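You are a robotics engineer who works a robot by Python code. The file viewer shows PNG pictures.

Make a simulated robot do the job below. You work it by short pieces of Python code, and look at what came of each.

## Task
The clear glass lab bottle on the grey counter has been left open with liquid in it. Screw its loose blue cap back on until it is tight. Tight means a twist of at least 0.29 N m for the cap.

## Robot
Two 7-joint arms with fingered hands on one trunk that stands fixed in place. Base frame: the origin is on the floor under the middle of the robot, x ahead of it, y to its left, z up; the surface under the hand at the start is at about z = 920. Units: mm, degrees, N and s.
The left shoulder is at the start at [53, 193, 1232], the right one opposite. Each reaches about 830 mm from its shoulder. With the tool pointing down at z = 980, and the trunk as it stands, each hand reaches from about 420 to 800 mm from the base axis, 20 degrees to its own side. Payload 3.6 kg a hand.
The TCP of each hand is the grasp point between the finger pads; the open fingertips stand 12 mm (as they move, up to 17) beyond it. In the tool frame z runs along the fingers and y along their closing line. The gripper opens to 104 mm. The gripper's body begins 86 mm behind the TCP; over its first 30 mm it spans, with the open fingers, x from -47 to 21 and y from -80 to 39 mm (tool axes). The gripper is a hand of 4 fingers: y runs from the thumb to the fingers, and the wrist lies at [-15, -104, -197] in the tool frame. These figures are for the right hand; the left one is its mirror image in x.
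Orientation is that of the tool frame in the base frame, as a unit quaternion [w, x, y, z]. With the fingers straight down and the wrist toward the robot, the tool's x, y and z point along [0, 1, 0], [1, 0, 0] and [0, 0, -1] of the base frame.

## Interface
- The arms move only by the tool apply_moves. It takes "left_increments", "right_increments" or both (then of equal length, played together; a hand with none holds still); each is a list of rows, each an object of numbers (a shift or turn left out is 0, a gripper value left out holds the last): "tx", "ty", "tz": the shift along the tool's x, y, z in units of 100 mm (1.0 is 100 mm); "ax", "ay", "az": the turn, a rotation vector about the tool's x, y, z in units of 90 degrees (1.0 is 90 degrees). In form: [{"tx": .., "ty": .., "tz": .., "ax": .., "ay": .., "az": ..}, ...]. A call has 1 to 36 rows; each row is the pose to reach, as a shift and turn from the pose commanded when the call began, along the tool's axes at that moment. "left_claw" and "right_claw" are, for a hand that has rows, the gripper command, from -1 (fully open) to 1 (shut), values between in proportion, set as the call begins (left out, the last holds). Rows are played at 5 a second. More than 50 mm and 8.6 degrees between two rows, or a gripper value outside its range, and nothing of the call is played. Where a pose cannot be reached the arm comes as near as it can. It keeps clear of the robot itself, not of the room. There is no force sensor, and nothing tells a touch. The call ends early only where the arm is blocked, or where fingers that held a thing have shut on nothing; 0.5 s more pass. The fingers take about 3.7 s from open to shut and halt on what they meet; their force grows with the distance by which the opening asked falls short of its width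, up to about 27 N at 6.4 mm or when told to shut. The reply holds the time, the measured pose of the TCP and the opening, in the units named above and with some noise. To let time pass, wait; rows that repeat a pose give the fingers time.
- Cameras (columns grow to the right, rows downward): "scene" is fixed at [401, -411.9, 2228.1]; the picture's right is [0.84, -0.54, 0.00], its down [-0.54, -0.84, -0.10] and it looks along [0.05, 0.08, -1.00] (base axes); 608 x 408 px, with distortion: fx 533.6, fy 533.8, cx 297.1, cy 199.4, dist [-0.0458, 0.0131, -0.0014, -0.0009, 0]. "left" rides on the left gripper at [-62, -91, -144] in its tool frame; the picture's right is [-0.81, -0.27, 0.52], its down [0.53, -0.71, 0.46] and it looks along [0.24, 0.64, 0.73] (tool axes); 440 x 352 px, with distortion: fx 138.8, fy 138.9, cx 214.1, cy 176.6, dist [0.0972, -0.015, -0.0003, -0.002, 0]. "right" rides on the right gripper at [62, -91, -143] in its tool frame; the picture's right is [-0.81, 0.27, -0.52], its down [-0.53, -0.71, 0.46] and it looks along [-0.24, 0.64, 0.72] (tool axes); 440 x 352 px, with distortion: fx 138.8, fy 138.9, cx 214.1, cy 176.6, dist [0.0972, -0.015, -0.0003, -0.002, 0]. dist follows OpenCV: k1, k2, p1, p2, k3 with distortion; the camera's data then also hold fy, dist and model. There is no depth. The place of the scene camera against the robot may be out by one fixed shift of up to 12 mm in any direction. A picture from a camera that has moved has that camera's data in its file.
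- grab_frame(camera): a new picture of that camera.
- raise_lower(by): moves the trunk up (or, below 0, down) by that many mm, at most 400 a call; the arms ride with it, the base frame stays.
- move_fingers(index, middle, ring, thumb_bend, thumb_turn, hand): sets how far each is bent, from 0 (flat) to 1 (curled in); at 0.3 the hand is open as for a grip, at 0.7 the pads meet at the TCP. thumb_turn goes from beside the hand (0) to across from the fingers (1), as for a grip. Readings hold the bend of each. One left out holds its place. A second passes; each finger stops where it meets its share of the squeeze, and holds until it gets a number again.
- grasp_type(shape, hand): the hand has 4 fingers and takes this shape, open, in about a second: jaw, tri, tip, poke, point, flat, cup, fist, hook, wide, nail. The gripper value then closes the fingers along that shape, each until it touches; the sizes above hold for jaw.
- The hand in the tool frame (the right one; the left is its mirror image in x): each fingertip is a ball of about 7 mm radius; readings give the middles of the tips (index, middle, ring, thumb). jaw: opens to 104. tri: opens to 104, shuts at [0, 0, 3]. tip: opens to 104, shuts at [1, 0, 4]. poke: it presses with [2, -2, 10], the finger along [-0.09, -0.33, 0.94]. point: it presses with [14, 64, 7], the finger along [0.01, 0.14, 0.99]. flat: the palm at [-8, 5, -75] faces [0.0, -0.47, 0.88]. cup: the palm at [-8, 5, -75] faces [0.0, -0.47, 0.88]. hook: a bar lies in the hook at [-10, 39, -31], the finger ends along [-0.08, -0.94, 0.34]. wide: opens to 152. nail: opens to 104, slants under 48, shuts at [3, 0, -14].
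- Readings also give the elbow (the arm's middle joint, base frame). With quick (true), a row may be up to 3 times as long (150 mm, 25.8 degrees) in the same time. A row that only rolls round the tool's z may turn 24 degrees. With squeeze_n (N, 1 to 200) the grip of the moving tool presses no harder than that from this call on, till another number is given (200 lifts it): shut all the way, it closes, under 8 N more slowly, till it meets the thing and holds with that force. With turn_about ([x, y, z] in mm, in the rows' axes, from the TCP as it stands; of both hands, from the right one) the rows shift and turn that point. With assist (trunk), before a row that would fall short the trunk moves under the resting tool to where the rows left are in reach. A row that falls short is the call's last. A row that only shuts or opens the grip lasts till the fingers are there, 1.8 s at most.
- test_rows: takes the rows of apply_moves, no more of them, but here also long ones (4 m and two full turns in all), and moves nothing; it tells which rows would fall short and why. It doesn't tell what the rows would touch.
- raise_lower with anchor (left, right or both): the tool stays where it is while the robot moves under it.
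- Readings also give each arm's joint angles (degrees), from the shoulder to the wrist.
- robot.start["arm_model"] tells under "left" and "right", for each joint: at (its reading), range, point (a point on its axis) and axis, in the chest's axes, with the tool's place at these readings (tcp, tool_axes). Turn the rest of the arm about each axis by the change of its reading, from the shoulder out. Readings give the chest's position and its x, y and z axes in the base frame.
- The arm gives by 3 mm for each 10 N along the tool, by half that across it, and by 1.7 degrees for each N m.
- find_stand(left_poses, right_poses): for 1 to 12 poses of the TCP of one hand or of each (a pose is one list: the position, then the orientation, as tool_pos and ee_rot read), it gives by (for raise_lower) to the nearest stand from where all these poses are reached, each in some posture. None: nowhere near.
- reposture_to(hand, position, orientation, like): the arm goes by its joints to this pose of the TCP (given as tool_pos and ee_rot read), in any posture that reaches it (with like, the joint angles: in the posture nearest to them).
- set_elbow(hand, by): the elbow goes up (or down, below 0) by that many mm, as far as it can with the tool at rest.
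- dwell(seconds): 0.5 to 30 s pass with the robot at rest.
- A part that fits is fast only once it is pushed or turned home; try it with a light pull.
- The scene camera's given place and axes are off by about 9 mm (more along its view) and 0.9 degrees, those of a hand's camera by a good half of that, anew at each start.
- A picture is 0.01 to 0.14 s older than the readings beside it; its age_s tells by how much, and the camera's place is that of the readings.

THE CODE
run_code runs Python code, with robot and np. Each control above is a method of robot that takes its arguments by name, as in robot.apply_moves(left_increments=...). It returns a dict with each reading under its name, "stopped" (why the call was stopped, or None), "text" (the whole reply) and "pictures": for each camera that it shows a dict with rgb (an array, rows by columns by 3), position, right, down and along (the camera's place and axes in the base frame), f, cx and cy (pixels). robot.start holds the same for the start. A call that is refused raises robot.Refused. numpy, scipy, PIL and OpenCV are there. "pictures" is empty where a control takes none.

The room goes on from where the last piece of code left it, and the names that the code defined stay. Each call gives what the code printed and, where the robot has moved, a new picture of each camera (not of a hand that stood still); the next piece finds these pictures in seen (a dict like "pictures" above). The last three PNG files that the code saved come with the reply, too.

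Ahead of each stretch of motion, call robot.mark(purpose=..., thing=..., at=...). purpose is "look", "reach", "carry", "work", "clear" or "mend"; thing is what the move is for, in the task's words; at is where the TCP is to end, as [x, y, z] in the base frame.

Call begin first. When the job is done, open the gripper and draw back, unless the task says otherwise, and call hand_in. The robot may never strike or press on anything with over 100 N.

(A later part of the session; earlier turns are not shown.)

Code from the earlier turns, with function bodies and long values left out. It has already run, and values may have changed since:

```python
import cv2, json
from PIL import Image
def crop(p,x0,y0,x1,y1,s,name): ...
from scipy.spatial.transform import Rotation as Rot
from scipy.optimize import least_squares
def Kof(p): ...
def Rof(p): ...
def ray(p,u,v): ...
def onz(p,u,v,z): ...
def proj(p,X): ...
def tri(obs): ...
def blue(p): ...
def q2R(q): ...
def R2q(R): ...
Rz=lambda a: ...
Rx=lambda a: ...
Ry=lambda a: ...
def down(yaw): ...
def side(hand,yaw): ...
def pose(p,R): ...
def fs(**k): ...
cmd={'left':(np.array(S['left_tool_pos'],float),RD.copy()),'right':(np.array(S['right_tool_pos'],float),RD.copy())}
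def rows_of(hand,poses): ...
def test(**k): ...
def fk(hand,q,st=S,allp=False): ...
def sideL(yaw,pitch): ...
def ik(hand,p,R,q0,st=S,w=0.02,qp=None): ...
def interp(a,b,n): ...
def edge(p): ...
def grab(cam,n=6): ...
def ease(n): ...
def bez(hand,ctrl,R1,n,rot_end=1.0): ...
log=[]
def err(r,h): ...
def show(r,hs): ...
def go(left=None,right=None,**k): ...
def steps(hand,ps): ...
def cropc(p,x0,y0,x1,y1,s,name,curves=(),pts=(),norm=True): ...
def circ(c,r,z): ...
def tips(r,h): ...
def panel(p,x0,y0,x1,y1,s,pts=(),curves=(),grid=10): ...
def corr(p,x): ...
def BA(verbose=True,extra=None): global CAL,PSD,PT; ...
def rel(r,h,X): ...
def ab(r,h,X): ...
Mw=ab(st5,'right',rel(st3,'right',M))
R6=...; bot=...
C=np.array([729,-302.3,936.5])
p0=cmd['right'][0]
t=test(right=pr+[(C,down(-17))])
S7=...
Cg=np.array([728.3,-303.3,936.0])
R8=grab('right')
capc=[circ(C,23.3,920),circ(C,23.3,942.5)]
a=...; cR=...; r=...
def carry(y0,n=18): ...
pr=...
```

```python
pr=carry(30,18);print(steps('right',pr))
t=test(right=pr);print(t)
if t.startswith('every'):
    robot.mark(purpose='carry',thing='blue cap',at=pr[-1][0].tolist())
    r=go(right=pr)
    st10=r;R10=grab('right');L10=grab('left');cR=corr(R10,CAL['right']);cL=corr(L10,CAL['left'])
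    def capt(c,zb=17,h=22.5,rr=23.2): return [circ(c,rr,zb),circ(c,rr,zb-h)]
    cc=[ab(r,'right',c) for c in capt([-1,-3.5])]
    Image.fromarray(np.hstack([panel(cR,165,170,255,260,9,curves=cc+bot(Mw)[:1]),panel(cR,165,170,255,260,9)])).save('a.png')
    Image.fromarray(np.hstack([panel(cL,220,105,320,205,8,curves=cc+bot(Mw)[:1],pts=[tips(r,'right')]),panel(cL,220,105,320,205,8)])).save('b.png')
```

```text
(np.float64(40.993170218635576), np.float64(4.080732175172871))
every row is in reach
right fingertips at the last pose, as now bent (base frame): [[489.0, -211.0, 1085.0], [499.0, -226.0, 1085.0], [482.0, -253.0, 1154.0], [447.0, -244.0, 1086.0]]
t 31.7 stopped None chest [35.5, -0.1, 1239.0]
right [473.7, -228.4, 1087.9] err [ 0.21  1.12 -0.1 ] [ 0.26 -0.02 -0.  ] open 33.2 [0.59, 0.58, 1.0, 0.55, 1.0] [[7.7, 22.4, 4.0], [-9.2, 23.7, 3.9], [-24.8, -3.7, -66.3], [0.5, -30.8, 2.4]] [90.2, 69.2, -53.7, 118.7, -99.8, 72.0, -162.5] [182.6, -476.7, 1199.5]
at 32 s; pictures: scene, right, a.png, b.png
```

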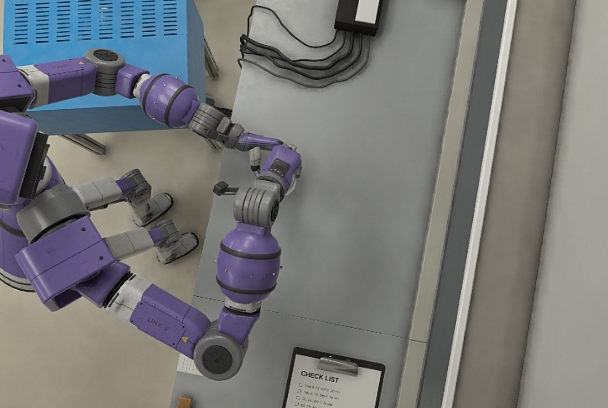

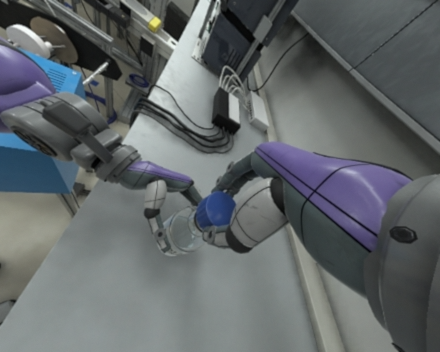

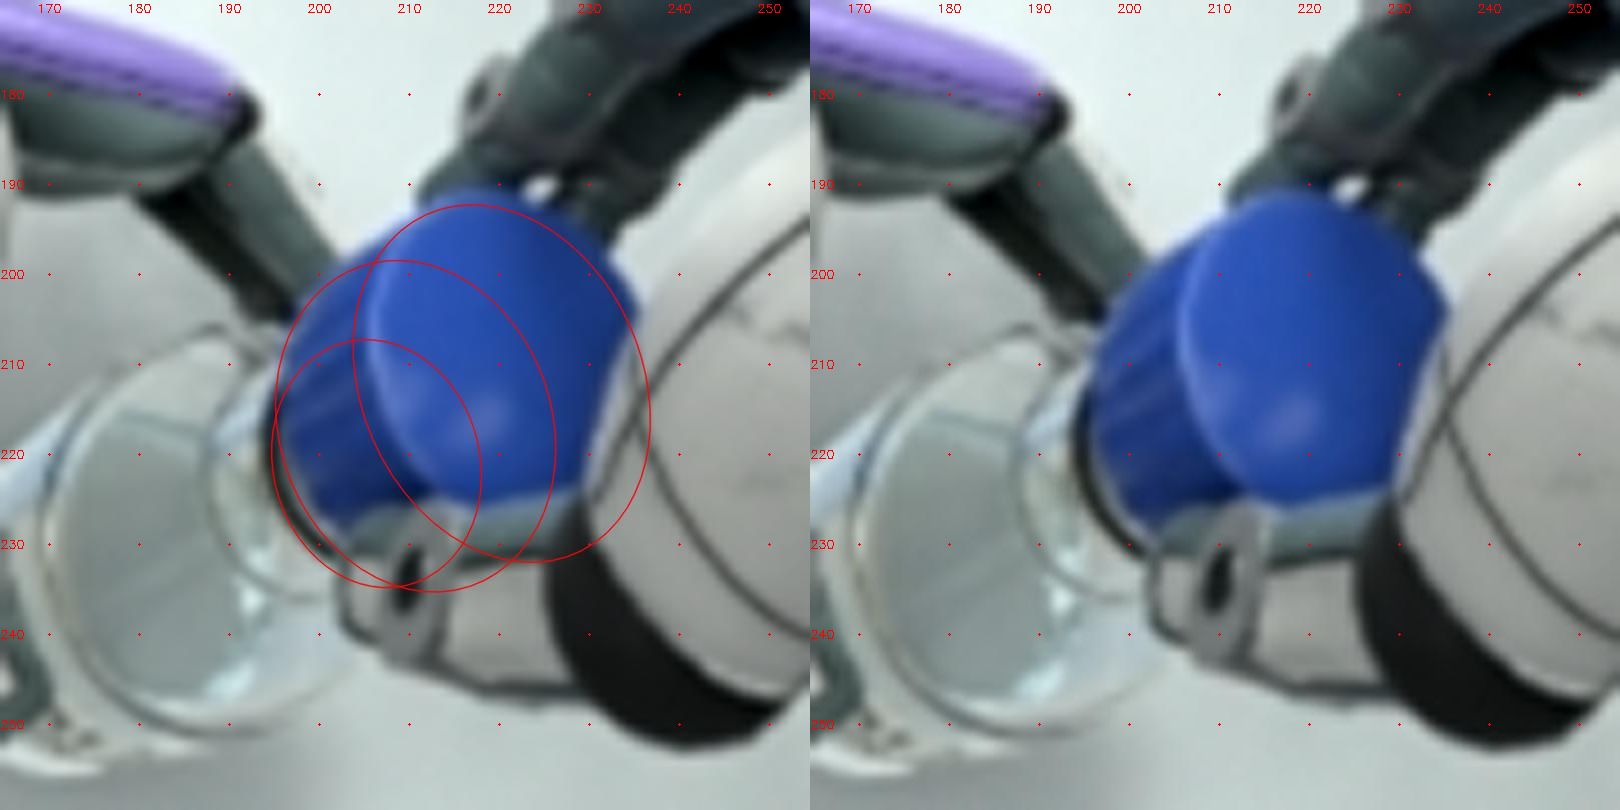

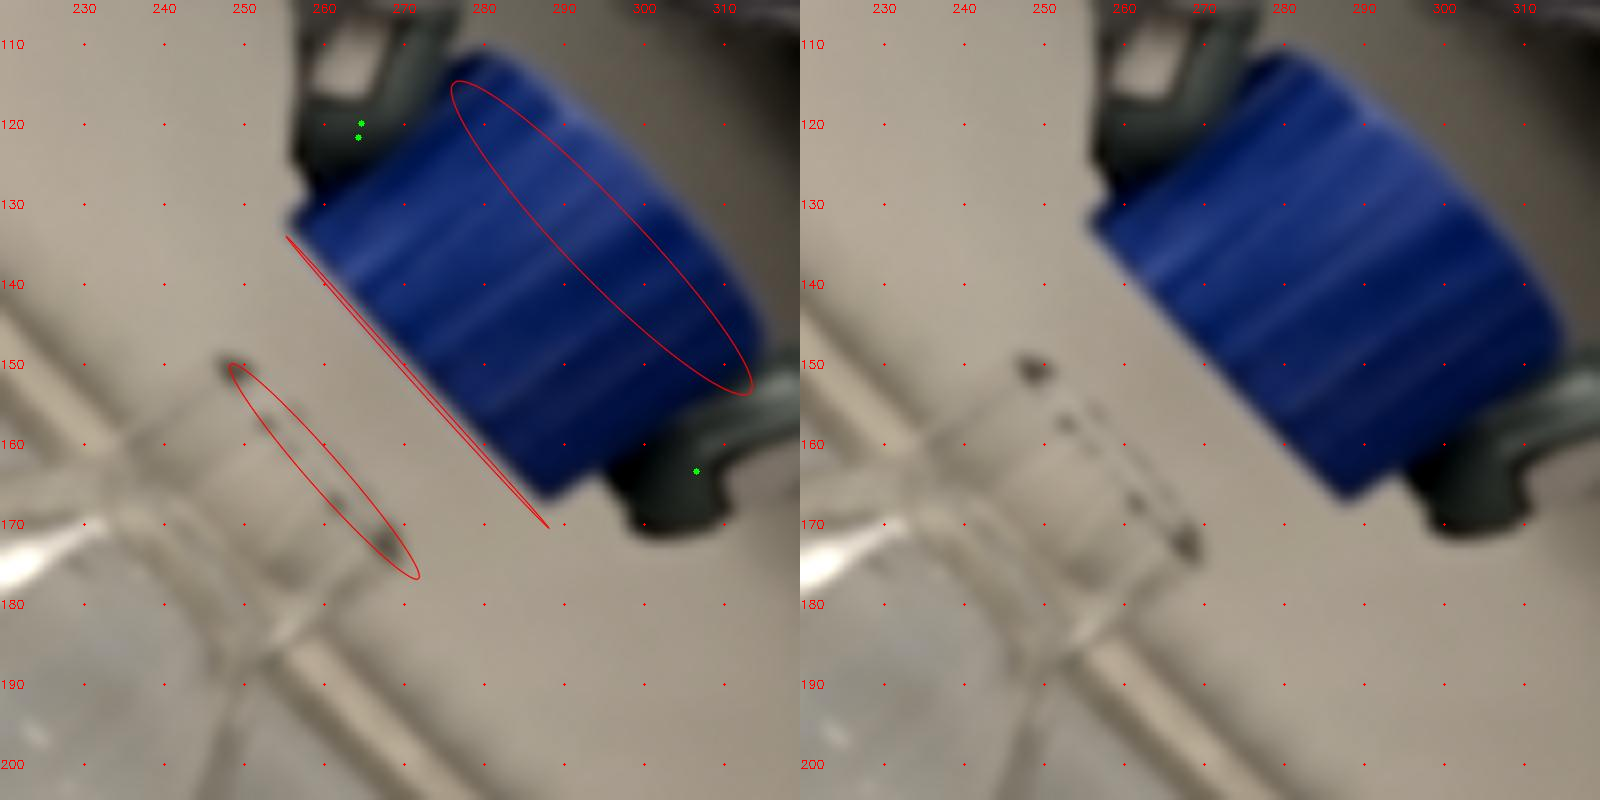

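```python
from scipy.ndimage import map_coordinates, gaussian_filter1d
def edgepts(p,c,angs,r0,r1):
    a=np.asarray(p['rgb'],float);g=a[...,0]*.6+a[...,1]*.4;out=[]
    for t in np.radians(angs):
        rr=np.arange(r0,r1,.1);u=c[0]+rr*np.cos(t);v=c[1]+rr*np.sin(t)
        b=map_coordinates((a[...,2]-a[...,0])/(a.sum(2)+1),[v,u],order=1); i=np.argmax(b<b[:20].mean()*.4)
        d=np.abs(np.gradient(map_coordinates(g,[v,u],order=3))); lo=max(i-15,0); j=lo+np.argmax(d[lo:i+15]); out.append([u[j],v[j]])
    return np.array(out)
def ringpts(p,Mc,angs,rr=16.3,w=2.2):
    a=np.asarray(p['rgb'],float).mean(2);c=proj(p,Mc)[0];out=[]
    for t in np.radians(angs):
        q=proj(p,Mc+[rr*np.cos(t),rr*np.sin(t),0])[0];d=(q-c)/np.linalg.norm(q-c);s=np.arange(-w,w,.05)
        g=map_coordinates(a,[q[1]+s*d[1],q[0]+s*d[0]],order=3);j=np.argmin(g)
        if 3<j<len(s)-4 and g[j]<65: out.append(q+s[j]*d)
    return np.array(out)
def hulld(p,curves,pts):
    h=cv2.convexHull(np.vstack([proj(p,c) for c in curves]).astype(np.float32),returnPoints=False)[:,0]
    Q=np.vstack([proj(p,c) for c in curves])[h];E=np.roll(Q,-1,0)-Q;N=np.c_[E[:,1],-E[:,0]];N/=np.linalg.norm(N,axis=1)[:,None]+1e-12
    if ((Q-Q.mean(0))*N).sum()<0:N=-N
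    return np.max(pts@N.T-(Q*N).sum(1),1)
eL=edgepts(cL,(286,139),list(range(75,195,6))+list(range(255,375,6)),8,40)
eR=edgepts(cR,(215,210),list(range(140,330,6)),8,30)
def capm(x): return [circ(x,x[4],x[2]),circ(x,x[4],x[2]+x[3]-2),circ(x,x[4]-2,x[2]+x[3])]
s=least_squares(lambda x:np.r_[hulld(cL,capm(x),eL),hulld(cR,capm(x),eR)],[471,-231,1071,23,23],loss='soft_l1',f_scale=.4);capx=s.x
print('cap',s.x,np.abs(s.fun).mean(),'in tool',rel(st10,'right',s.x[:3]))
def ringfit(p,pts,z):
    X=np.array([onz(p,u,v,z)[:2] for u,v in pts]); s=least_squares(lambda x:np.linalg.norm(X-x[:2],axis=1)-x[2],[*X.mean(0),16],loss='soft_l1',f_scale=.3);return s.x,len(pts)
cR6=corr(R6,CAL['right']);cS7=corr(S7,CAL['scene']);M1=Mw+[.5,1.5,0]
p6=ringpts(cR6,M1,range(0,360,8));p7=ringpts(cS7,M1,range(0,360,8));p7=p7[p7[:,0]<282];p10=ringpts(cR,M1,range(0,360,5));p10=p10[(p10[:,0]<201)&(p10[:,1]>214)]
for z in (1054,1056,1058):
    print(z,ringfit(cR6,p6,z),ringfit(cS7,p7,z))
def rd(p,pts,x): return np.array([np.linalg.norm(onz(p,u,v,x[2])[:2]-x[:2])-x[3] for u,v in pts])
s=least_squares(lambda x:np.r_[rd(cR6,p6,x)*.3,rd(cR,p10,x)*.5,rd(cS7,p7,x)*.2,(proj(cL,x[:3])[0]-[257.9,161.2])*1.5],[*M1,16.3]);print('mouth',s.x,s.fun[-2:],rd(cR,p10,s.x));Mf=s.x[:3]
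a=panel(cL,220,105,320,205,8,curves=capm(capx)+[circ(Mf,s.x[3],Mf[2])]);b=panel(cR,160,165,260,265,8,curves=capm(capx)+[circ(Mf,s.x[3],Mf[2])])
Image.fromarray(np.hstack([a,b])).save('a.png')
```

```text
cap [ 472.63 -232.88 1072.01   24.52   26.03] 0.5068292028515798 in tool [-3.4  -3.21 15.87]
1054 (array([ 471.19, -233.6 ,   16.95]), 33) (array([ 471.29, -232.14,   16.82]), 26)
1056 (array([ 470.58, -232.08,   16.7 ]), 33) (array([ 471.18, -232.44,   16.79]), 26)
1058 (array([ 469.97, -230.57,   16.44]), 33) (array([ 471.07, -232.74,   16.76]), 26)
mouth [ 471.19 -231.55 1055.76   16.94] [0.82 1.6 ] [0.   0.03 0.13 0.3  0.19 0.29 0.39 0.49 0.65 0.47 0.49 0.51 0.4  0.36 0.38 0.41]
at 32 s; pictures: a.png
```

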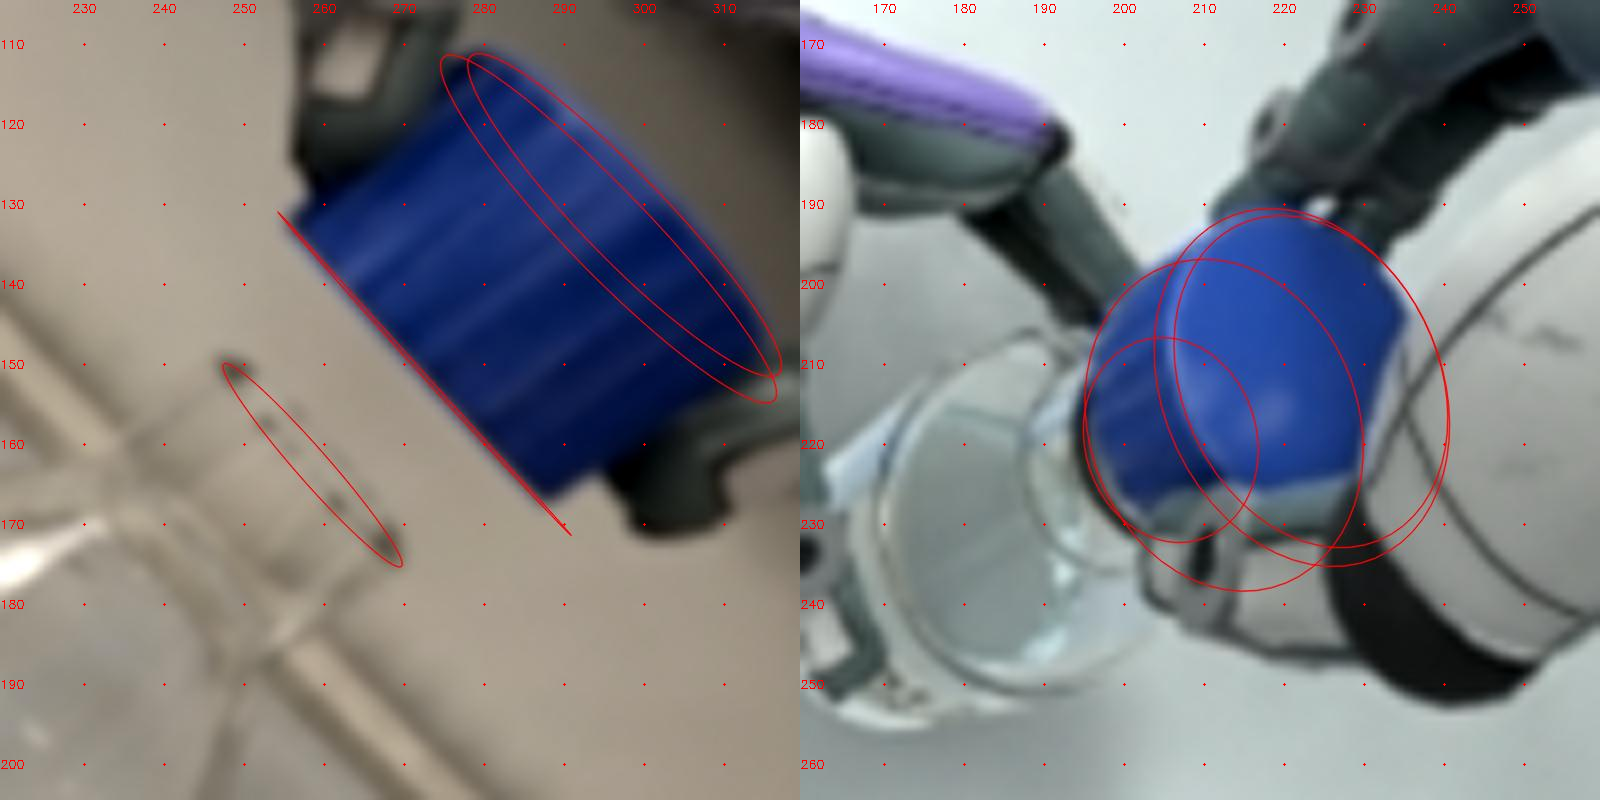

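```python
eL2=np.vstack([edgepts(cL,(286,139),list(range(95,186,8))+list(range(275,356,8)),8,40),[[257.2,130.3],[290.5,166],[293.5,164],[276.5,112.3]]])
eR2=edgepts(cR,(215,210),list(range(150,250,6))+list(range(282,292,3))+list(range(324,336,4)),8,30)
def capm(x):
    Rt=Rot.from_rotvec([x[5],x[6],0],degrees=True).as_matrix()
    return [c@Rt.T+x[:3] for c in (circ([0,0],x[4],0),circ([0,0],x[4],x[3]-2),circ([0,0],x[4]-2,x[3]))]
for wt in (10,.3):
    s=least_squares(lambda x:np.r_[hulld(cL,capm(x),eL2)*np.r_[np.ones(len(eL2)-4),3,2,2,1],hulld(cR,capm(x),eR2),x[5:]*wt],[471,-231,1071,23,23,0,0],loss='soft_l1',f_scale=.6);capx=s.x
    print('cap',s.x,np.abs(s.fun).mean(),'in tool',rel(st10,'right',s.x[:3]))
a=panel(cL,220,105,320,205,8,curves=capm(capx)+[circ(capx,17,1056)]);b=panel(cR,160,165,260,265,8,curves=capm(capx)+[circ(capx,17,1056)])
for u,v in eL2: cv2.circle(a,(int((u+.5-220)*8),int((v+.5-105)*8)),2,(0,255,0),-1)
for u,v in eR2: cv2.circle(b,(int((u+.5-160)*8),int((v+.5-165)*8)),2,(0,255,0),-1)
Image.fromarray(np.hstack([a,b])).save('a.png')
```

```text
cap [ 472.28 -229.49 1071.94   24.66   22.9    -0.      0.  ] 0.5365466425366293 in tool [-0.29 -1.81 15.95]
cap [ 472.26 -229.54 1072.13   24.61   22.89   -0.67    0.13] 0.5377970943783488 in tool [-0.32 -1.85 15.77]
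at 32 s; pictures: a.png
```

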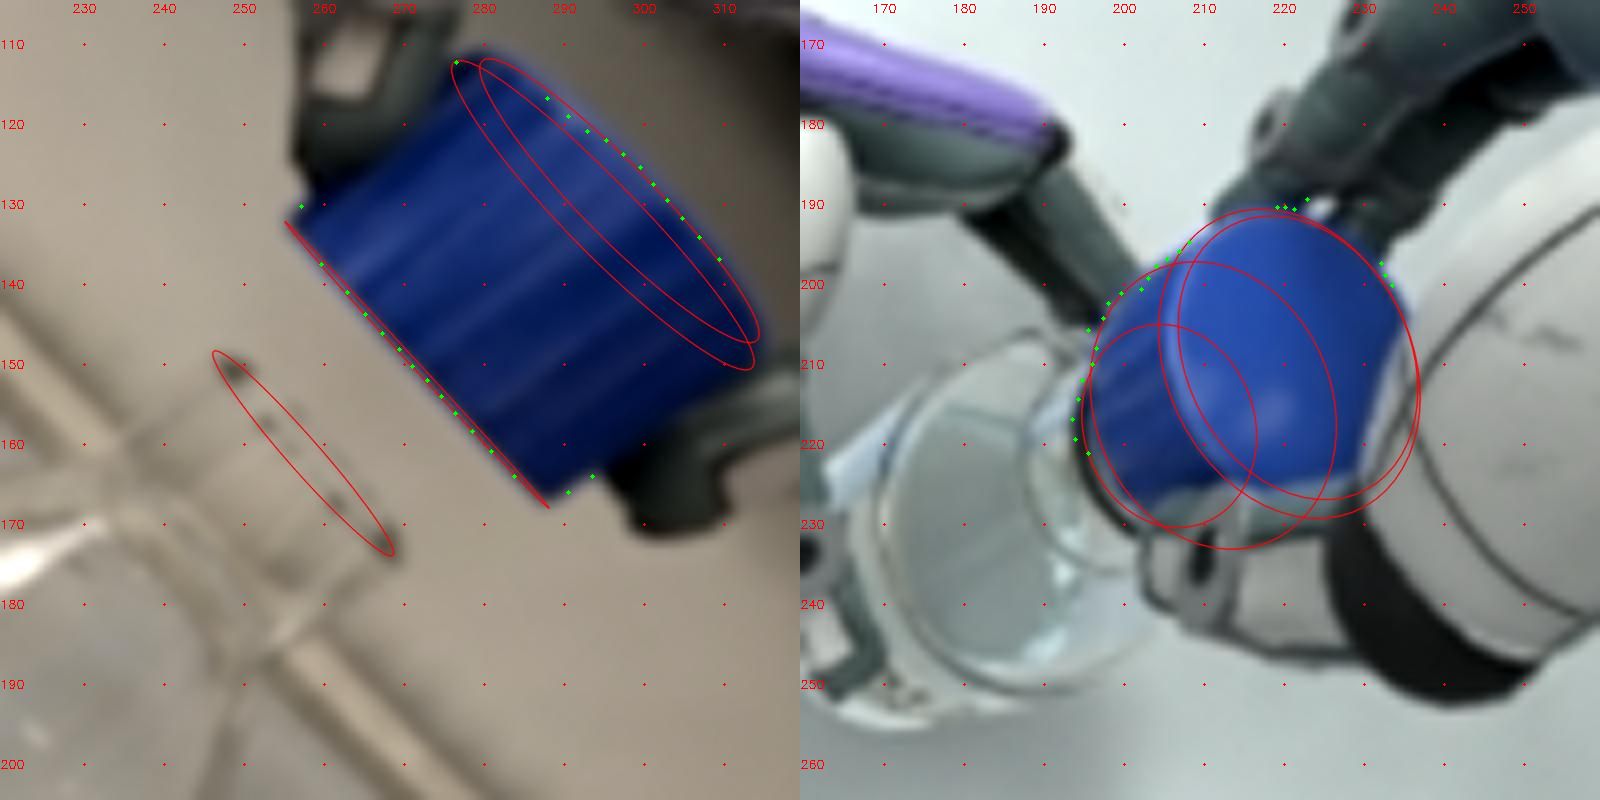

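```python
ct=np.array([-0.6,-2.0,0])
p0=cmd['right'][0]; T=p0+[-0.7,-1.8,0]; T[2]=1060
robot.mark(purpose='carry',thing='blue cap',at=[float(T[0]),float(T[1]),1053.0])
r=go(right=bez('right',[np.r_[T[:2],1084],np.r_[T[:2],1075],T],down(30),7))
def look(r,name='a.png'):
    global cR,cL
    cR=corr(grab('right',3),CAL['right']);cL=corr(grab('left',3),CAL['left'])
    cc=[ab(r,'right',rel(st10,'right',c)) for c in capm(capx)]
    Image.fromarray(np.hstack([panel(cL,205,115,305,215,8,curves=[cc[0],cc[2]]),panel(cR,160,165,260,265,8,curves=[cc[0],cc[2]])])).save(name)
    print('cap by hand',ab(r,'right',rel(st10,'right',capx[:3])),'left',r['left_tool_pos'],err(r,'left'))
look(r)
```

```text
t 33.5 stopped None chest [35.5, -0.1, 1239.0]
right [471.8, -229.5, 1060.1] err [-0.99  1.82  0.1 ] [ 0.21  0.14 -0.16] open 33.2 [0.59, 0.58, 1.0, 0.55, 1.0] [[10.0, 21.2, 3.8], [-9.2, 23.7, 3.9], [-24.8, -3.7, -66.3], [0.8, -31.3, 3.0]] [86.4, 70.4, -55.0, 119.7, -102.6, 67.8, -162.5] [174.9, -478.1, 1193.6]
cap by hand [ 470.32 -230.64 1044.33] left [470.5, -236.0, 983.7] (array([0.57, 0.39, 0.7 ]), array([ 0.21, -0.04,  0.31]))
at 34 s; pictures: scene, right, a.png
```

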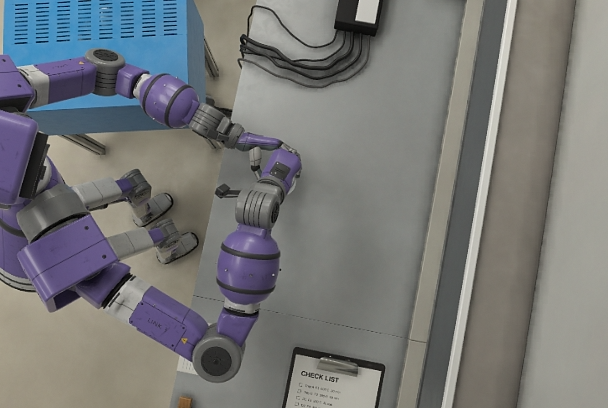

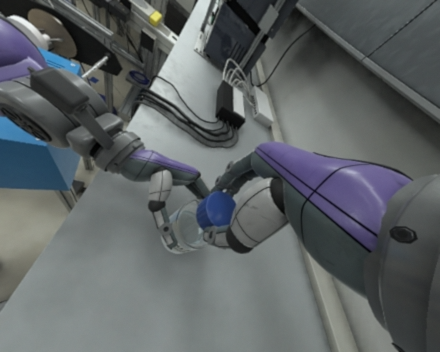

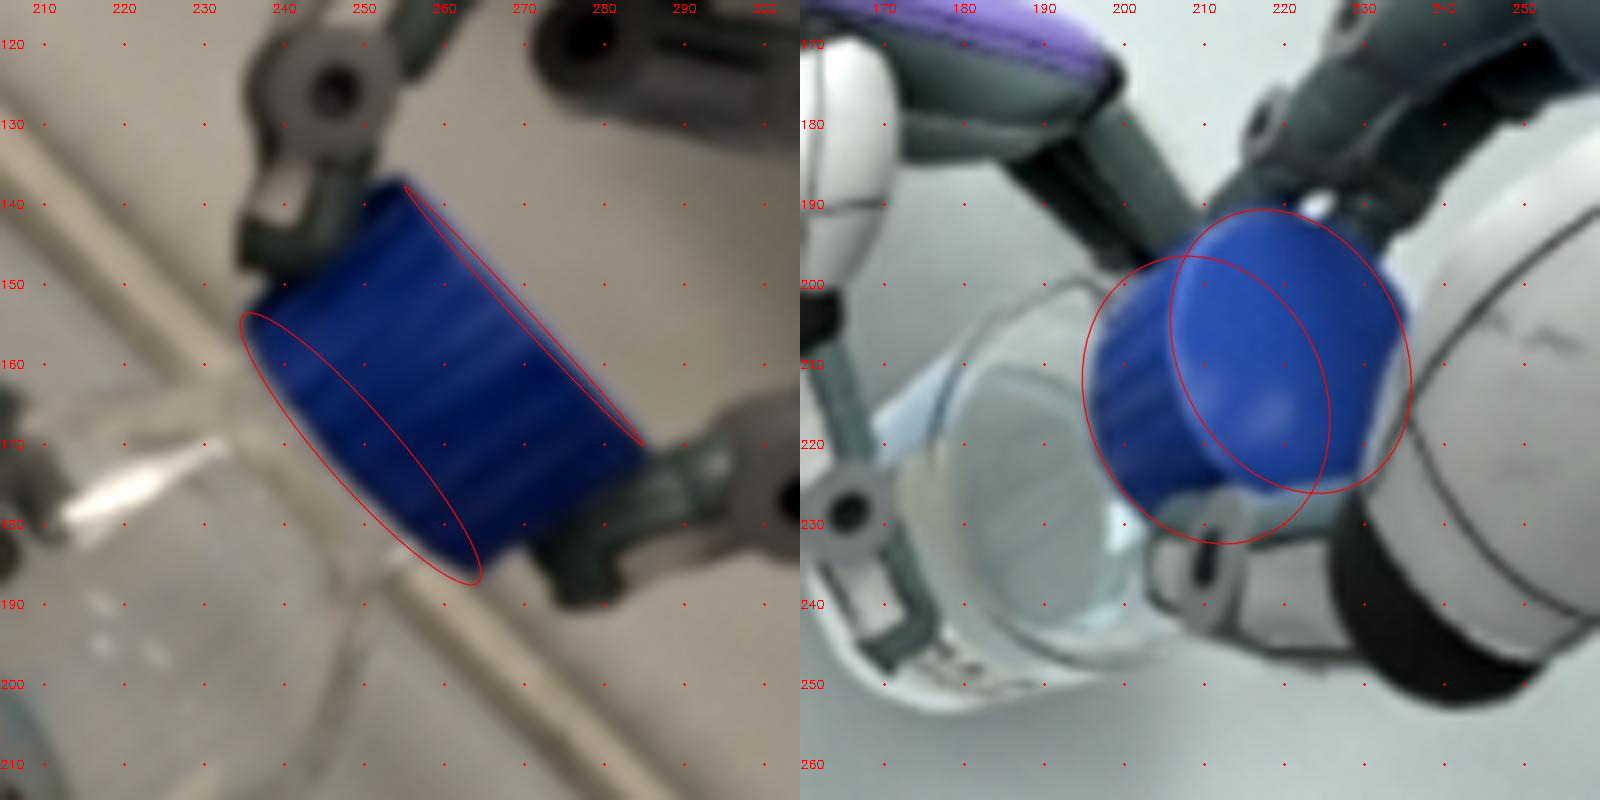

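```python
T=cmd['right'][0]+[0.2,-0.3,0];T[2]=1052
r=go(right=bez('right',[T],down(30),4))
look(r)
```

```text
t 34.6 stopped None chest [35.0, 0.2, 1239.1]
right [472.5, -229.6, 1055.9] err [-0.49  2.02  3.9 ] [ 0.2  -0.11 -0.16] open 33.0 [0.59, 0.58, 1.0, 0.55, 1.0] [[8.8, 20.9, 4.3], [-9.2, 23.7, 3.9], [-24.8, -3.7, -66.3], [0.8, -31.3, 3.0]] [85.6, 70.6, -55.2, 119.7, -103.1, 66.9, -162.6] [172.4, -476.9, 1194.2]
cap by hand [ 471.09 -230.75 1040.13] left [470.3, -236.0, 983.7] (array([0.37, 0.39, 0.7 ]), array([ 0.21, -0.15,  0.29]))
at 35 s; pictures: scene, right, a.png
```

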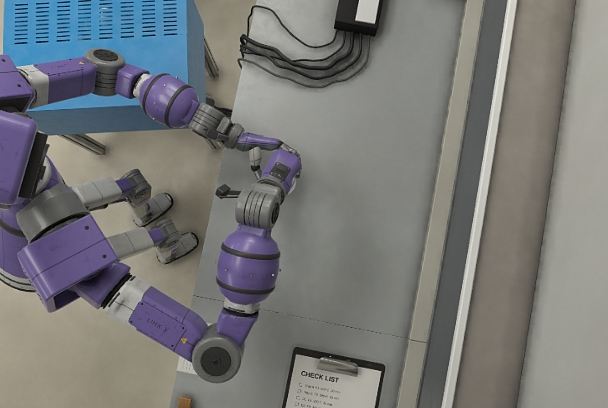

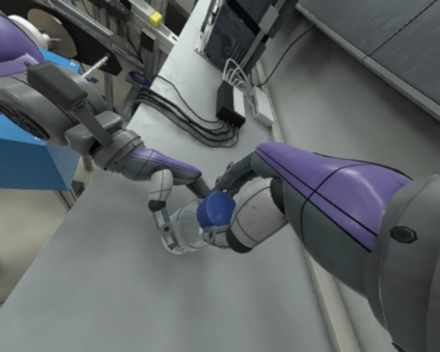

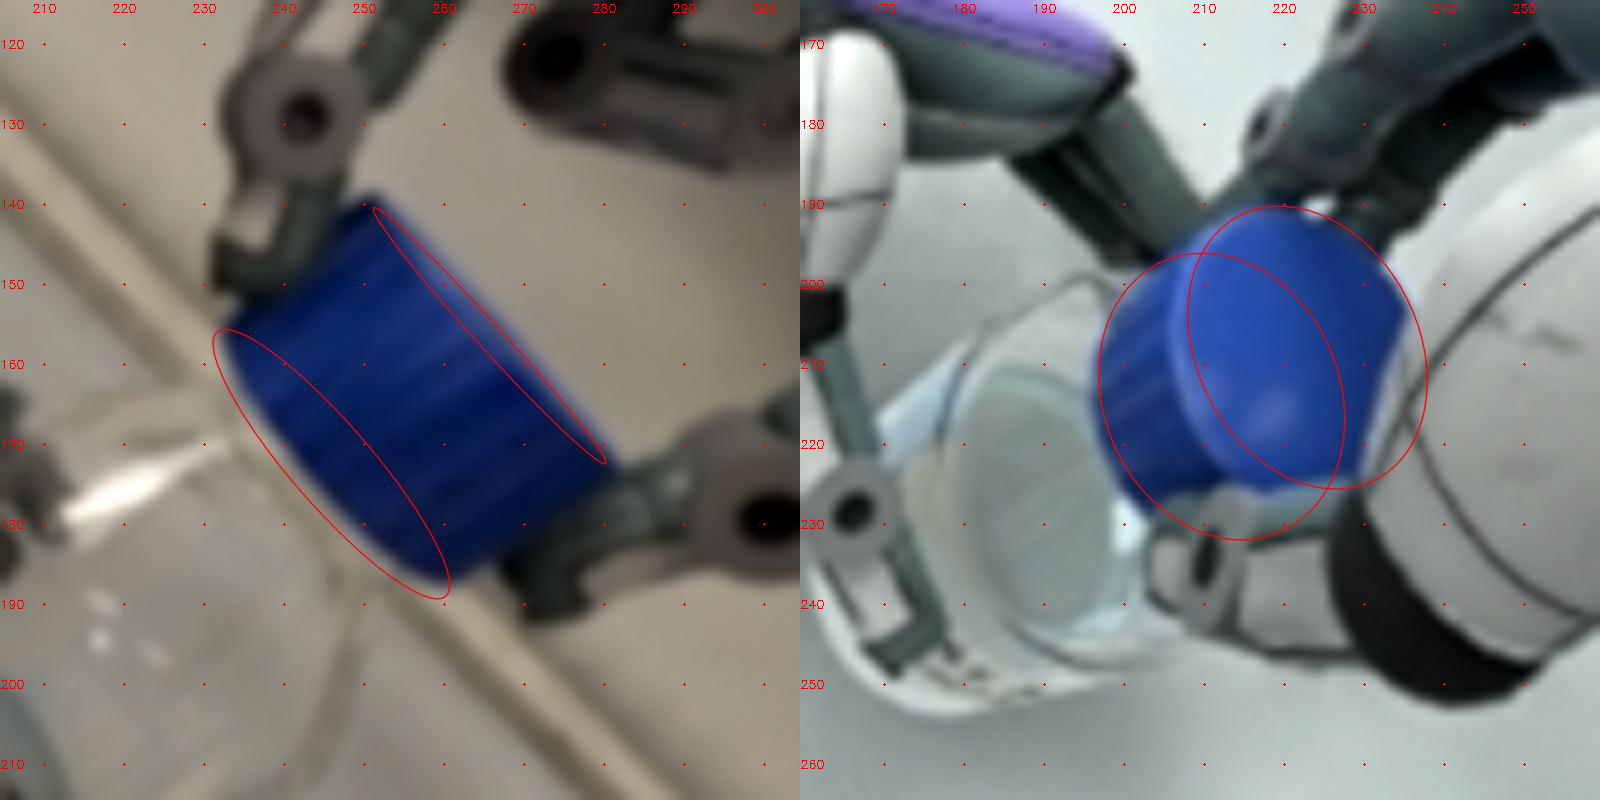

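```python
A=np.array([471.1,-232.8]); L_seat=cL
def screw(y0,y1,z0,z1,step=8.):
    n=int(np.ceil(abs(y1-y0)/step))+1; w=np.ones(n); w[0]=w[-1]=.5; s=np.cumsum(w)/w.sum()
    return [(np.r_[A,z0+(z1-z0)*t]-down(y0+(y1-y0)*t)@ct,down(y0+(y1-y0)*t)) for t in s]
ys=np.arange(20,-321,-10);rows=rows_of('right',[(np.r_[A,1051]-down(y)@ct,down(y)) for y in ys])
for w_,y in zip(rows,ys): w_.update(ax=0.,ay=0.,az=float((30-y)/90))
print(robot.test_rows(right_increments=rows)['text'])
pr=screw(30,-120,1053,1052);t=test(right=pr);print(t)
if t.startswith('every'):
    robot.mark(purpose='work',thing='blue cap',at=pr[-1][0].tolist())
    r=go(right=pr);look(r)
```

```text
right hand would fall short: row 35 (row 35: joint 3, 7 at its end (1 is at the shoulder); short by 2.0 mm and 3.0 degrees; another posture of the arm reaches the last pose; with assist the robot looks for a place from which the rows are in reach)
right fingertips at the last pose, as now bent (base frame): [[483.0, -210.0, 1048.0], [496.0, -222.0, 1048.0], [486.0, -252.0, 1118.0], [449.0, -250.0, 1049.0]]
every row is in reach
right fingertips at the last pose, as now bent (base frame): [[468.0, -257.0, 1049.0], [452.0, -249.0, 1049.0], [451.0, -218.0, 1119.0], [486.0, -207.0, 1050.0]]
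t 39.1 stopped None chest [35.0, 0.3, 1240.1]
right [469.6, -235.0, 1055.5] err [-1.02 -0.17  3.5 ] [-0.33  0.09 -0.02] open 31.5 [0.58, 0.58, 1.0, 0.55, 1.0] [[9.0, 22.2, 4.0], [-9.2, 23.7, 3.9], [-24.8, -3.7, -66.3], [1.3, -30.4, 3.0]] [130.2, 33.8, -113.4, 91.4, -79.6, 114.1, -7.8] [315.6, -344.1, 1306.4]
cap by hand [ 470.22 -233.33 1039.72] left [469.2, -235.0, 982.6] (array([-0.73,  1.39, -0.4 ]), array([ 0.2 , -0.14,  0.18]))
at 39 s; pictures: scene, right, a.png
```

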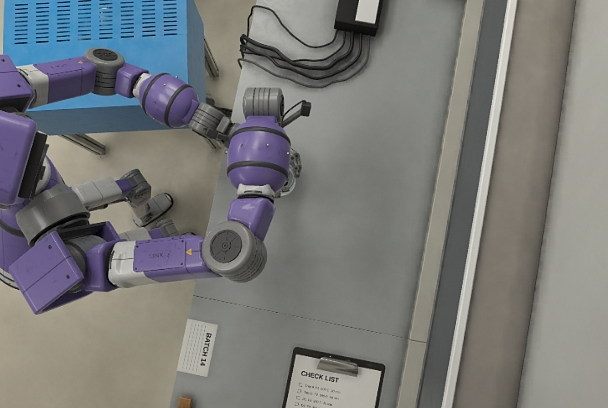

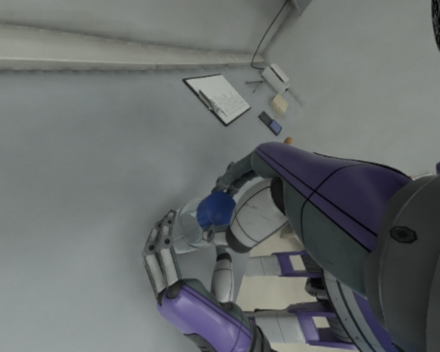

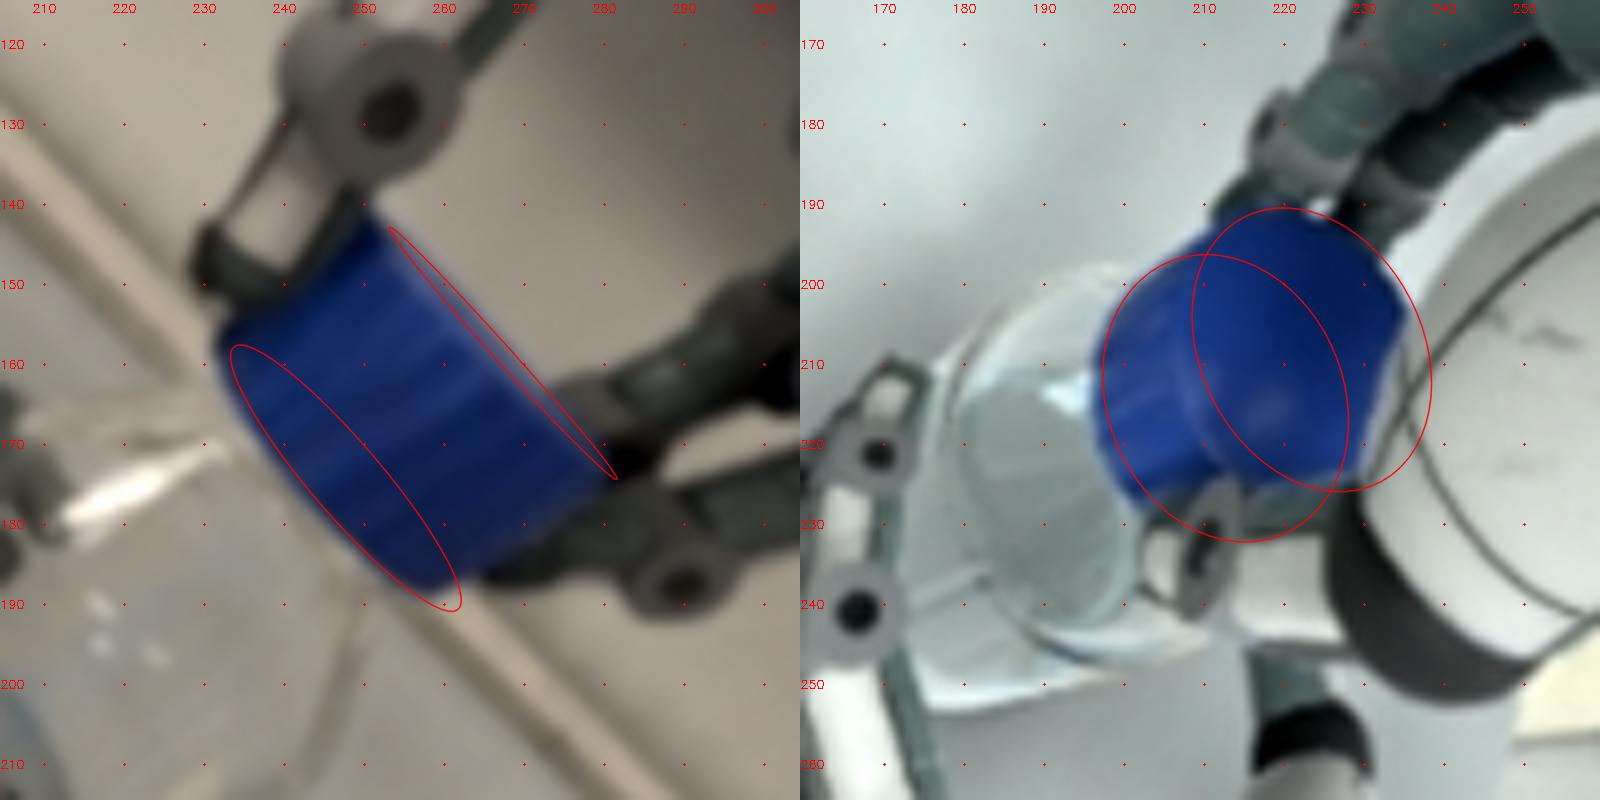

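```python
def capz(p):
    # height of the cap's lower edge on the side facing the left camera (camera pose fixed at seating)
    q=dict(L_seat);a=np.asarray(p['rgb'],float);g=a[...,0];out=[]
    d=q['position'][:2]-Mf[:2];t0=np.arctan2(d[1],d[0])
    for t in t0+np.radians([-50,-25,0,25,50]):
        zs=np.arange(1028,1048,.05);uv=proj(q,np.c_[0*zs+Mf[0]+22.9*np.cos(t),0*zs+Mf[1]+22.9*np.sin(t),zs])
        v=map_coordinates(g,[uv[:,1],uv[:,0]],order=1);th=(v[:40].mean()+v[-40:].mean())/2;out.append(zs[np.argmax(v<th)])
    return np.array(out)
print(capz(L_seat),capz(cL));hist={30:(L_seat,None),-120:(cL,cR)}
pr=screw(-120,-240,1052,1051);t=test(right=pr);print(t)
if t.startswith('every'):
    robot.mark(purpose='work',thing='blue cap',at=pr[-1][0].tolist())
    r=go(right=pr);look(r);print(capz(cL));hist[-240]=(cL,cR)
```

```text
[1041.45 1041.35 1041.45 1041.4  1042.05] [1039.75 1039.4  1039.2  1039.7  1039.45]
every row is in reach
right fingertips at the last pose, as now bent (base frame): [[451.0, -216.0, 1048.0], [466.0, -206.0, 1048.0], [494.0, -221.0, 1118.0], [484.0, -257.0, 1049.0]]
t 42.8 stopped None chest [35.2, 0.6, 1239.8]
right [467.7, -231.0, 1054.3] err [-1.88  0.37  3.3 ] [0.3  0.2  0.02] open 31.3 [0.59, 0.58, 1.0, 0.55, 1.0] [[9.0, 22.2, 4.0], [-9.2, 23.7, 3.9], [-24.8, -3.7, -66.3], [0.9, -29.8, 2.5]] [133.0, 49.0, -120.8, 79.9, -36.1, 83.6, 79.6] [266.7, -411.8, 1299.3]
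cap by hand [ 468.85 -232.36 1038.52] left [469.9, -233.7, 983.2] (array([-0.03,  2.69,  0.2 ]), array([ 0.21, -0.15,  0.29]))
[1038.05 1038.15 1037.95 1038.65 1037.3 ]
at 43 s; pictures: scene, right, a.png
```

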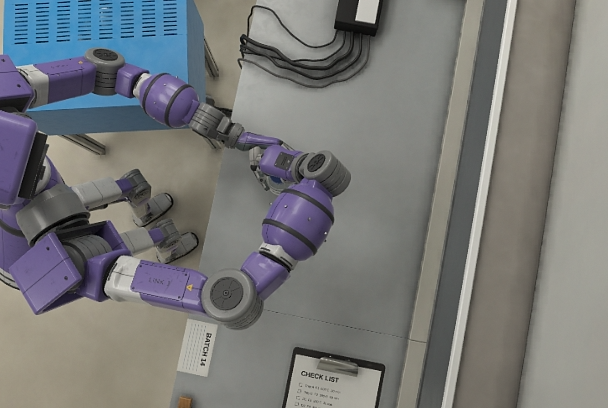

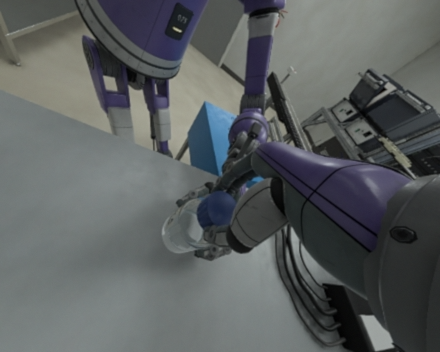

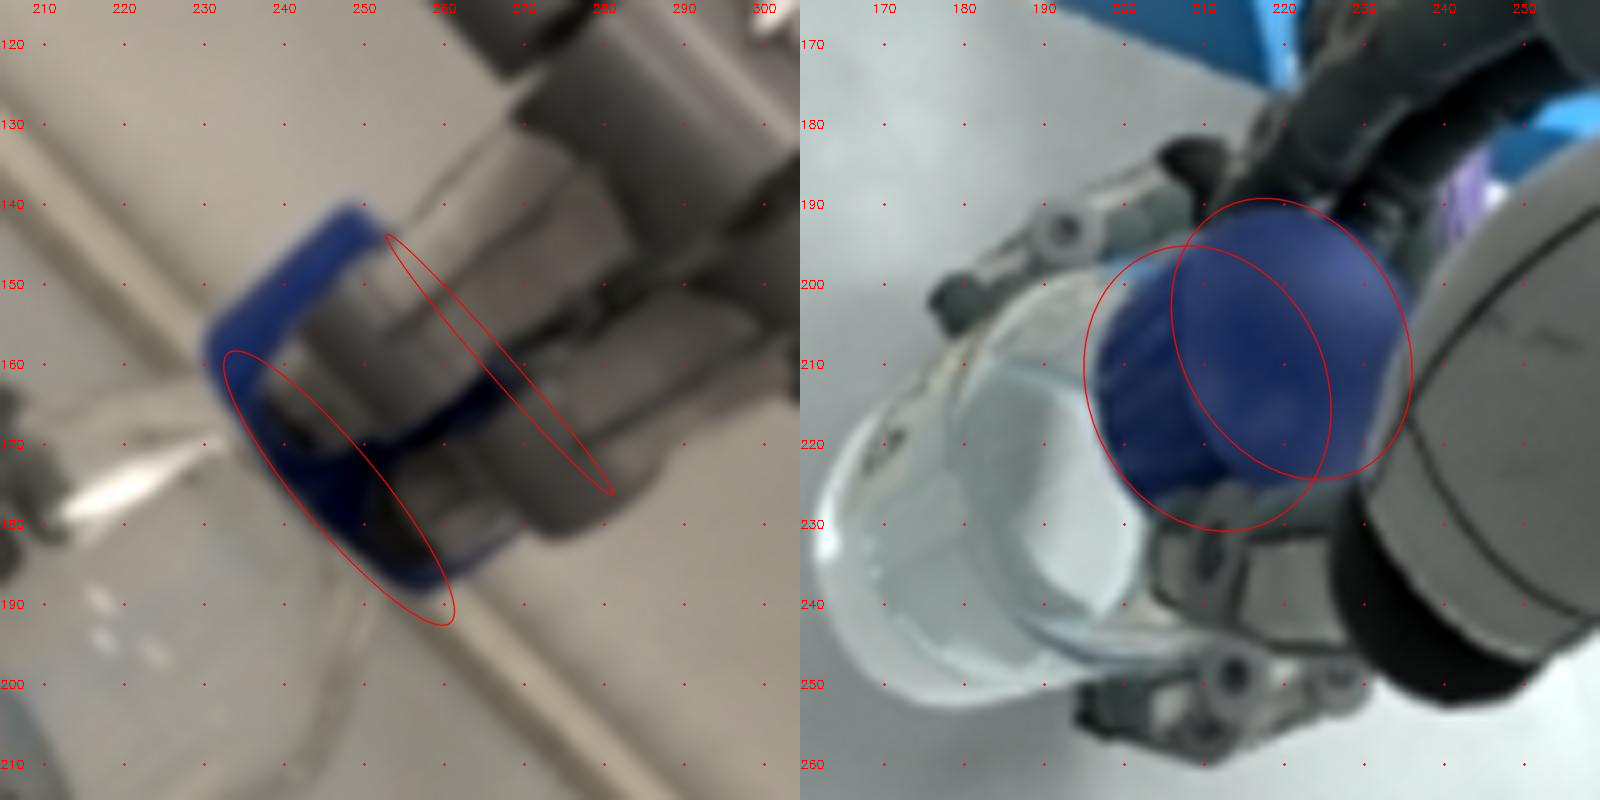

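```python
pr=screw(-240,-305,1051,1050.5);t=test(right=pr);print(t)
if t.startswith('every'):
    robot.mark(purpose='work',thing='blue cap',at=pr[-1][0].tolist())
    r=go(right=pr);look(r);print(capz(cL));hist[-305]=(cL,cR);show(r,['left'])
```

```text
every row is in reach
right fingertips at the last pose, as now bent (base frame): [[477.0, -207.0, 1047.0], [493.0, -216.0, 1047.0], [490.0, -247.0, 1117.0], [455.0, -254.0, 1048.0]]
t 45.0 stopped None chest [34.9, 0.4, 1240.5]
right [472.1, -227.7, 1053.3] err [0.34 3.12 2.8 ] [0.18 0.18 0.34] open 31.2 [0.59, 0.58, 1.0, 0.55, 1.0] [[9.3, 21.8, 4.6], [-9.2, 23.7, 3.9], [-24.8, -3.7, -66.3], [0.9, -29.8, 2.5]] [142.9, 68.0, -125.0, 109.3, -65.9, 46.4, 154.8] [179.6, -475.0, 1292.2]
cap by hand [ 471.26 -229.36 1037.53] left [470.3, -236.3, 982.4] (array([ 0.37,  0.09, -0.6 ]), array([ 0.09, -0.02,  0.2 ]))
[1036.55 1037.65 1037.75 1037.6  1037.85]
t 45.0 stopped None chest [34.9, 0.4, 1240.5]
left [470.3, -236.3, 982.4] err [ 0.37  0.09 -0.6 ] [ 0.09 -0.02  0.2 ] open 53.8 [0.46, 0.45, 0.46, 0.55, 1.0] [[-6.4, 38.0, 3.7], [9.9, 39.1, 3.8], [27.2, 38.8, -0.2], [0.3, -36.9, 2.6]] [60.3, 10.9, -65.2, 89.6, -145.8, 16.8, -92.4] [256.2, 220.0, 996.5]
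at 45 s; pictures: scene, right, a.png
```

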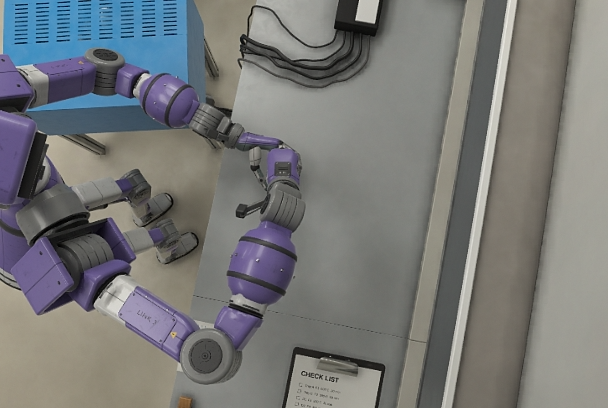

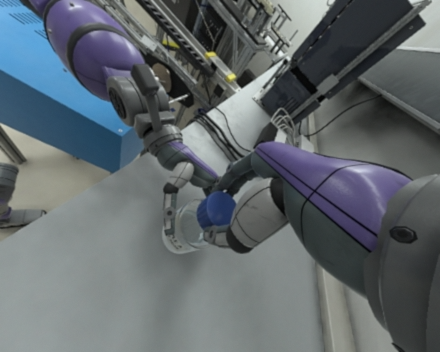

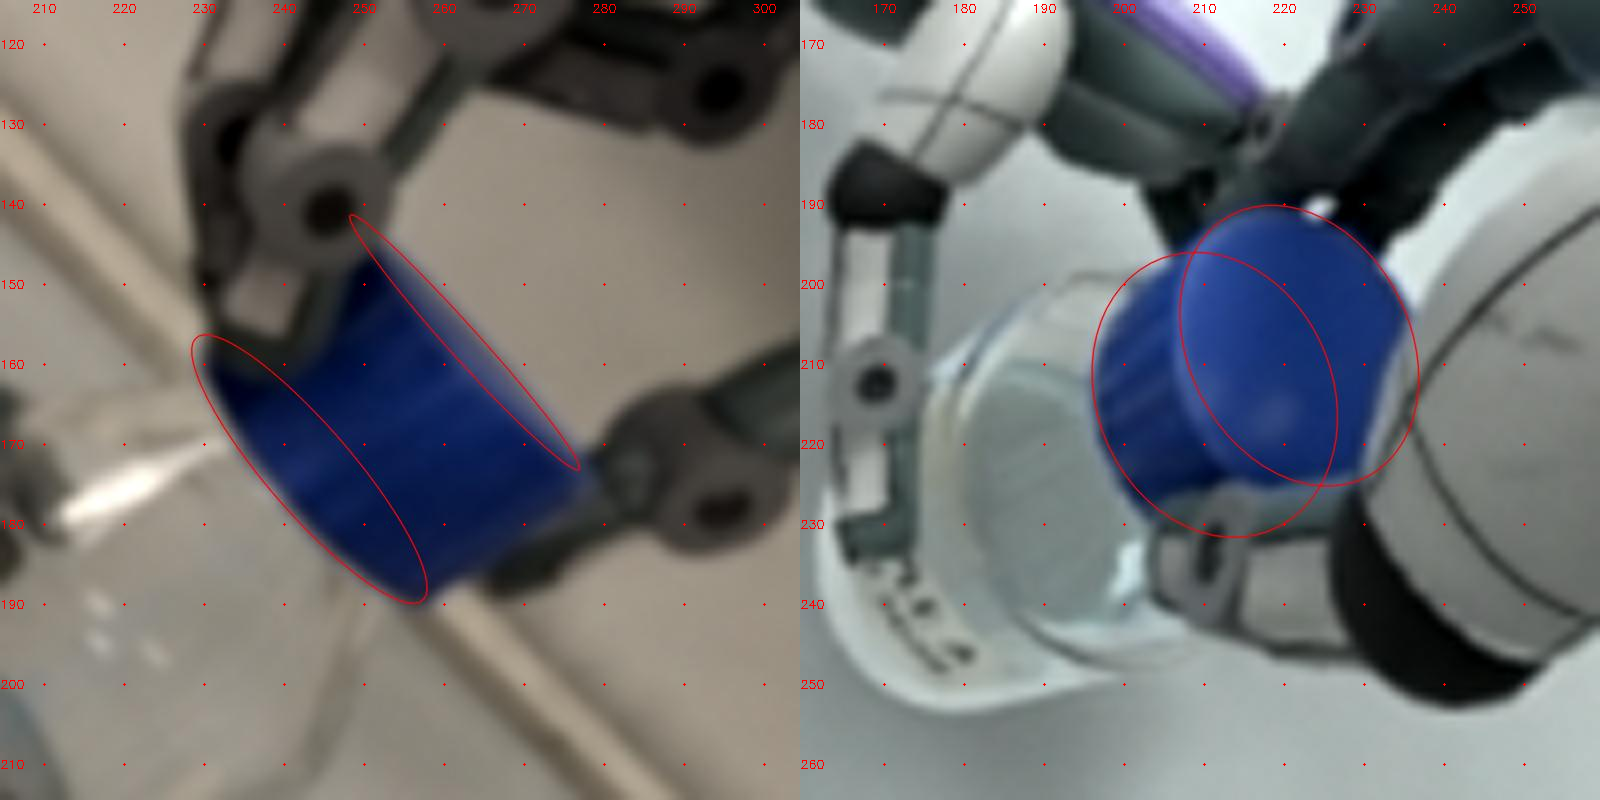

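```python
def rewind(y0,y1,z,claw=-0.35,nopen=5,step=16.):
    p0,R0_=cmd['right'];p1=np.r_[A,z]-down(y1)@ct;t=R0_.T@(p1-p0)/100
    rows=[dict(tx=float(t[0]*s),ty=float(t[1]*s),tz=float(t[2]*s)) for s in np.minimum(1,np.arange(1,nopen+1)/3)]
    n=int(np.ceil(abs(y1-y0)/step))+2;w=np.ones(n);w[0]=w[-1]=1/3;w[1]=w[-2]=2/3
    for s in np.cumsum(w)/w.sum(): rows.append(dict(tx=float(t[0]),ty=float(t[1]),tz=float(t[2]),az=float(-(y1-y0)*s/90)))
    tt=robot.test_rows(right_increments=rows)['text'];print(tt)
    if not tt.startswith('every'): return None
    robot.mark(purpose='reach',thing='blue cap',at=p1.tolist())
    r=robot.apply_moves(right_increments=rows,right_claw=claw);log.append(r);cmd['right']=(p1,down(y1));show(r,['right','left']);return r
r=rewind(-305,30,1053.3)
if r:
    look(r);print(capz(cL));hist['open1']=(cL,cR)
```

```text
every row is in reach
right fingertips at the last pose, as now bent (base frame): [[487.0, -212.0, 1050.0], [497.0, -227.0, 1050.0], [482.0, -254.0, 1120.0], [447.0, -245.0, 1051.0]]
t 52.2 stopped None chest [32.9, 0.1, 1241.3]
right [472.1, -230.2, 1055.2] err [-0.43  1.08  1.9 ] [-0.06 -0.1  -0.  ] open 70.6 [0.43, 0.43, 0.95, 0.43, 0.99] [[8.8, 41.9, 4.3], [-9.4, 42.5, 4.2], [-25.3, -7.0, -55.9], [-0.3, -43.3, 3.5]] [138.6, 71.5, -117.8, 119.5, -96.2, 48.8, -159.2] [169.1, -478.1, 1278.0]
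left [470.0, -236.4, 982.5] err [ 0.07 -0.01 -0.5 ] [ 0.08 -0.24  0.17] open 53.6 [0.46, 0.46, 0.46, 0.55, 1.0] [[-6.4, 38.0, 3.7], [11.7, 39.4, 4.2], [27.2, 38.8, -0.2], [-1.6, -37.3, 3.2]] [60.1, 10.8, -65.1, 89.6, -146.0, 16.7, -92.5] [257.5, 224.2, 997.6]
cap by hand [ 470.69 -231.42 1039.43] left [470.0, -236.4, 982.5] (array([ 0.07, -0.01, -0.5 ]), array([ 0.08, -0.24,  0.17]))
[1037.2  1037.55 1037.7  1037.7  1037.9 ]
at 52 s; pictures: scene, right, a.png
```

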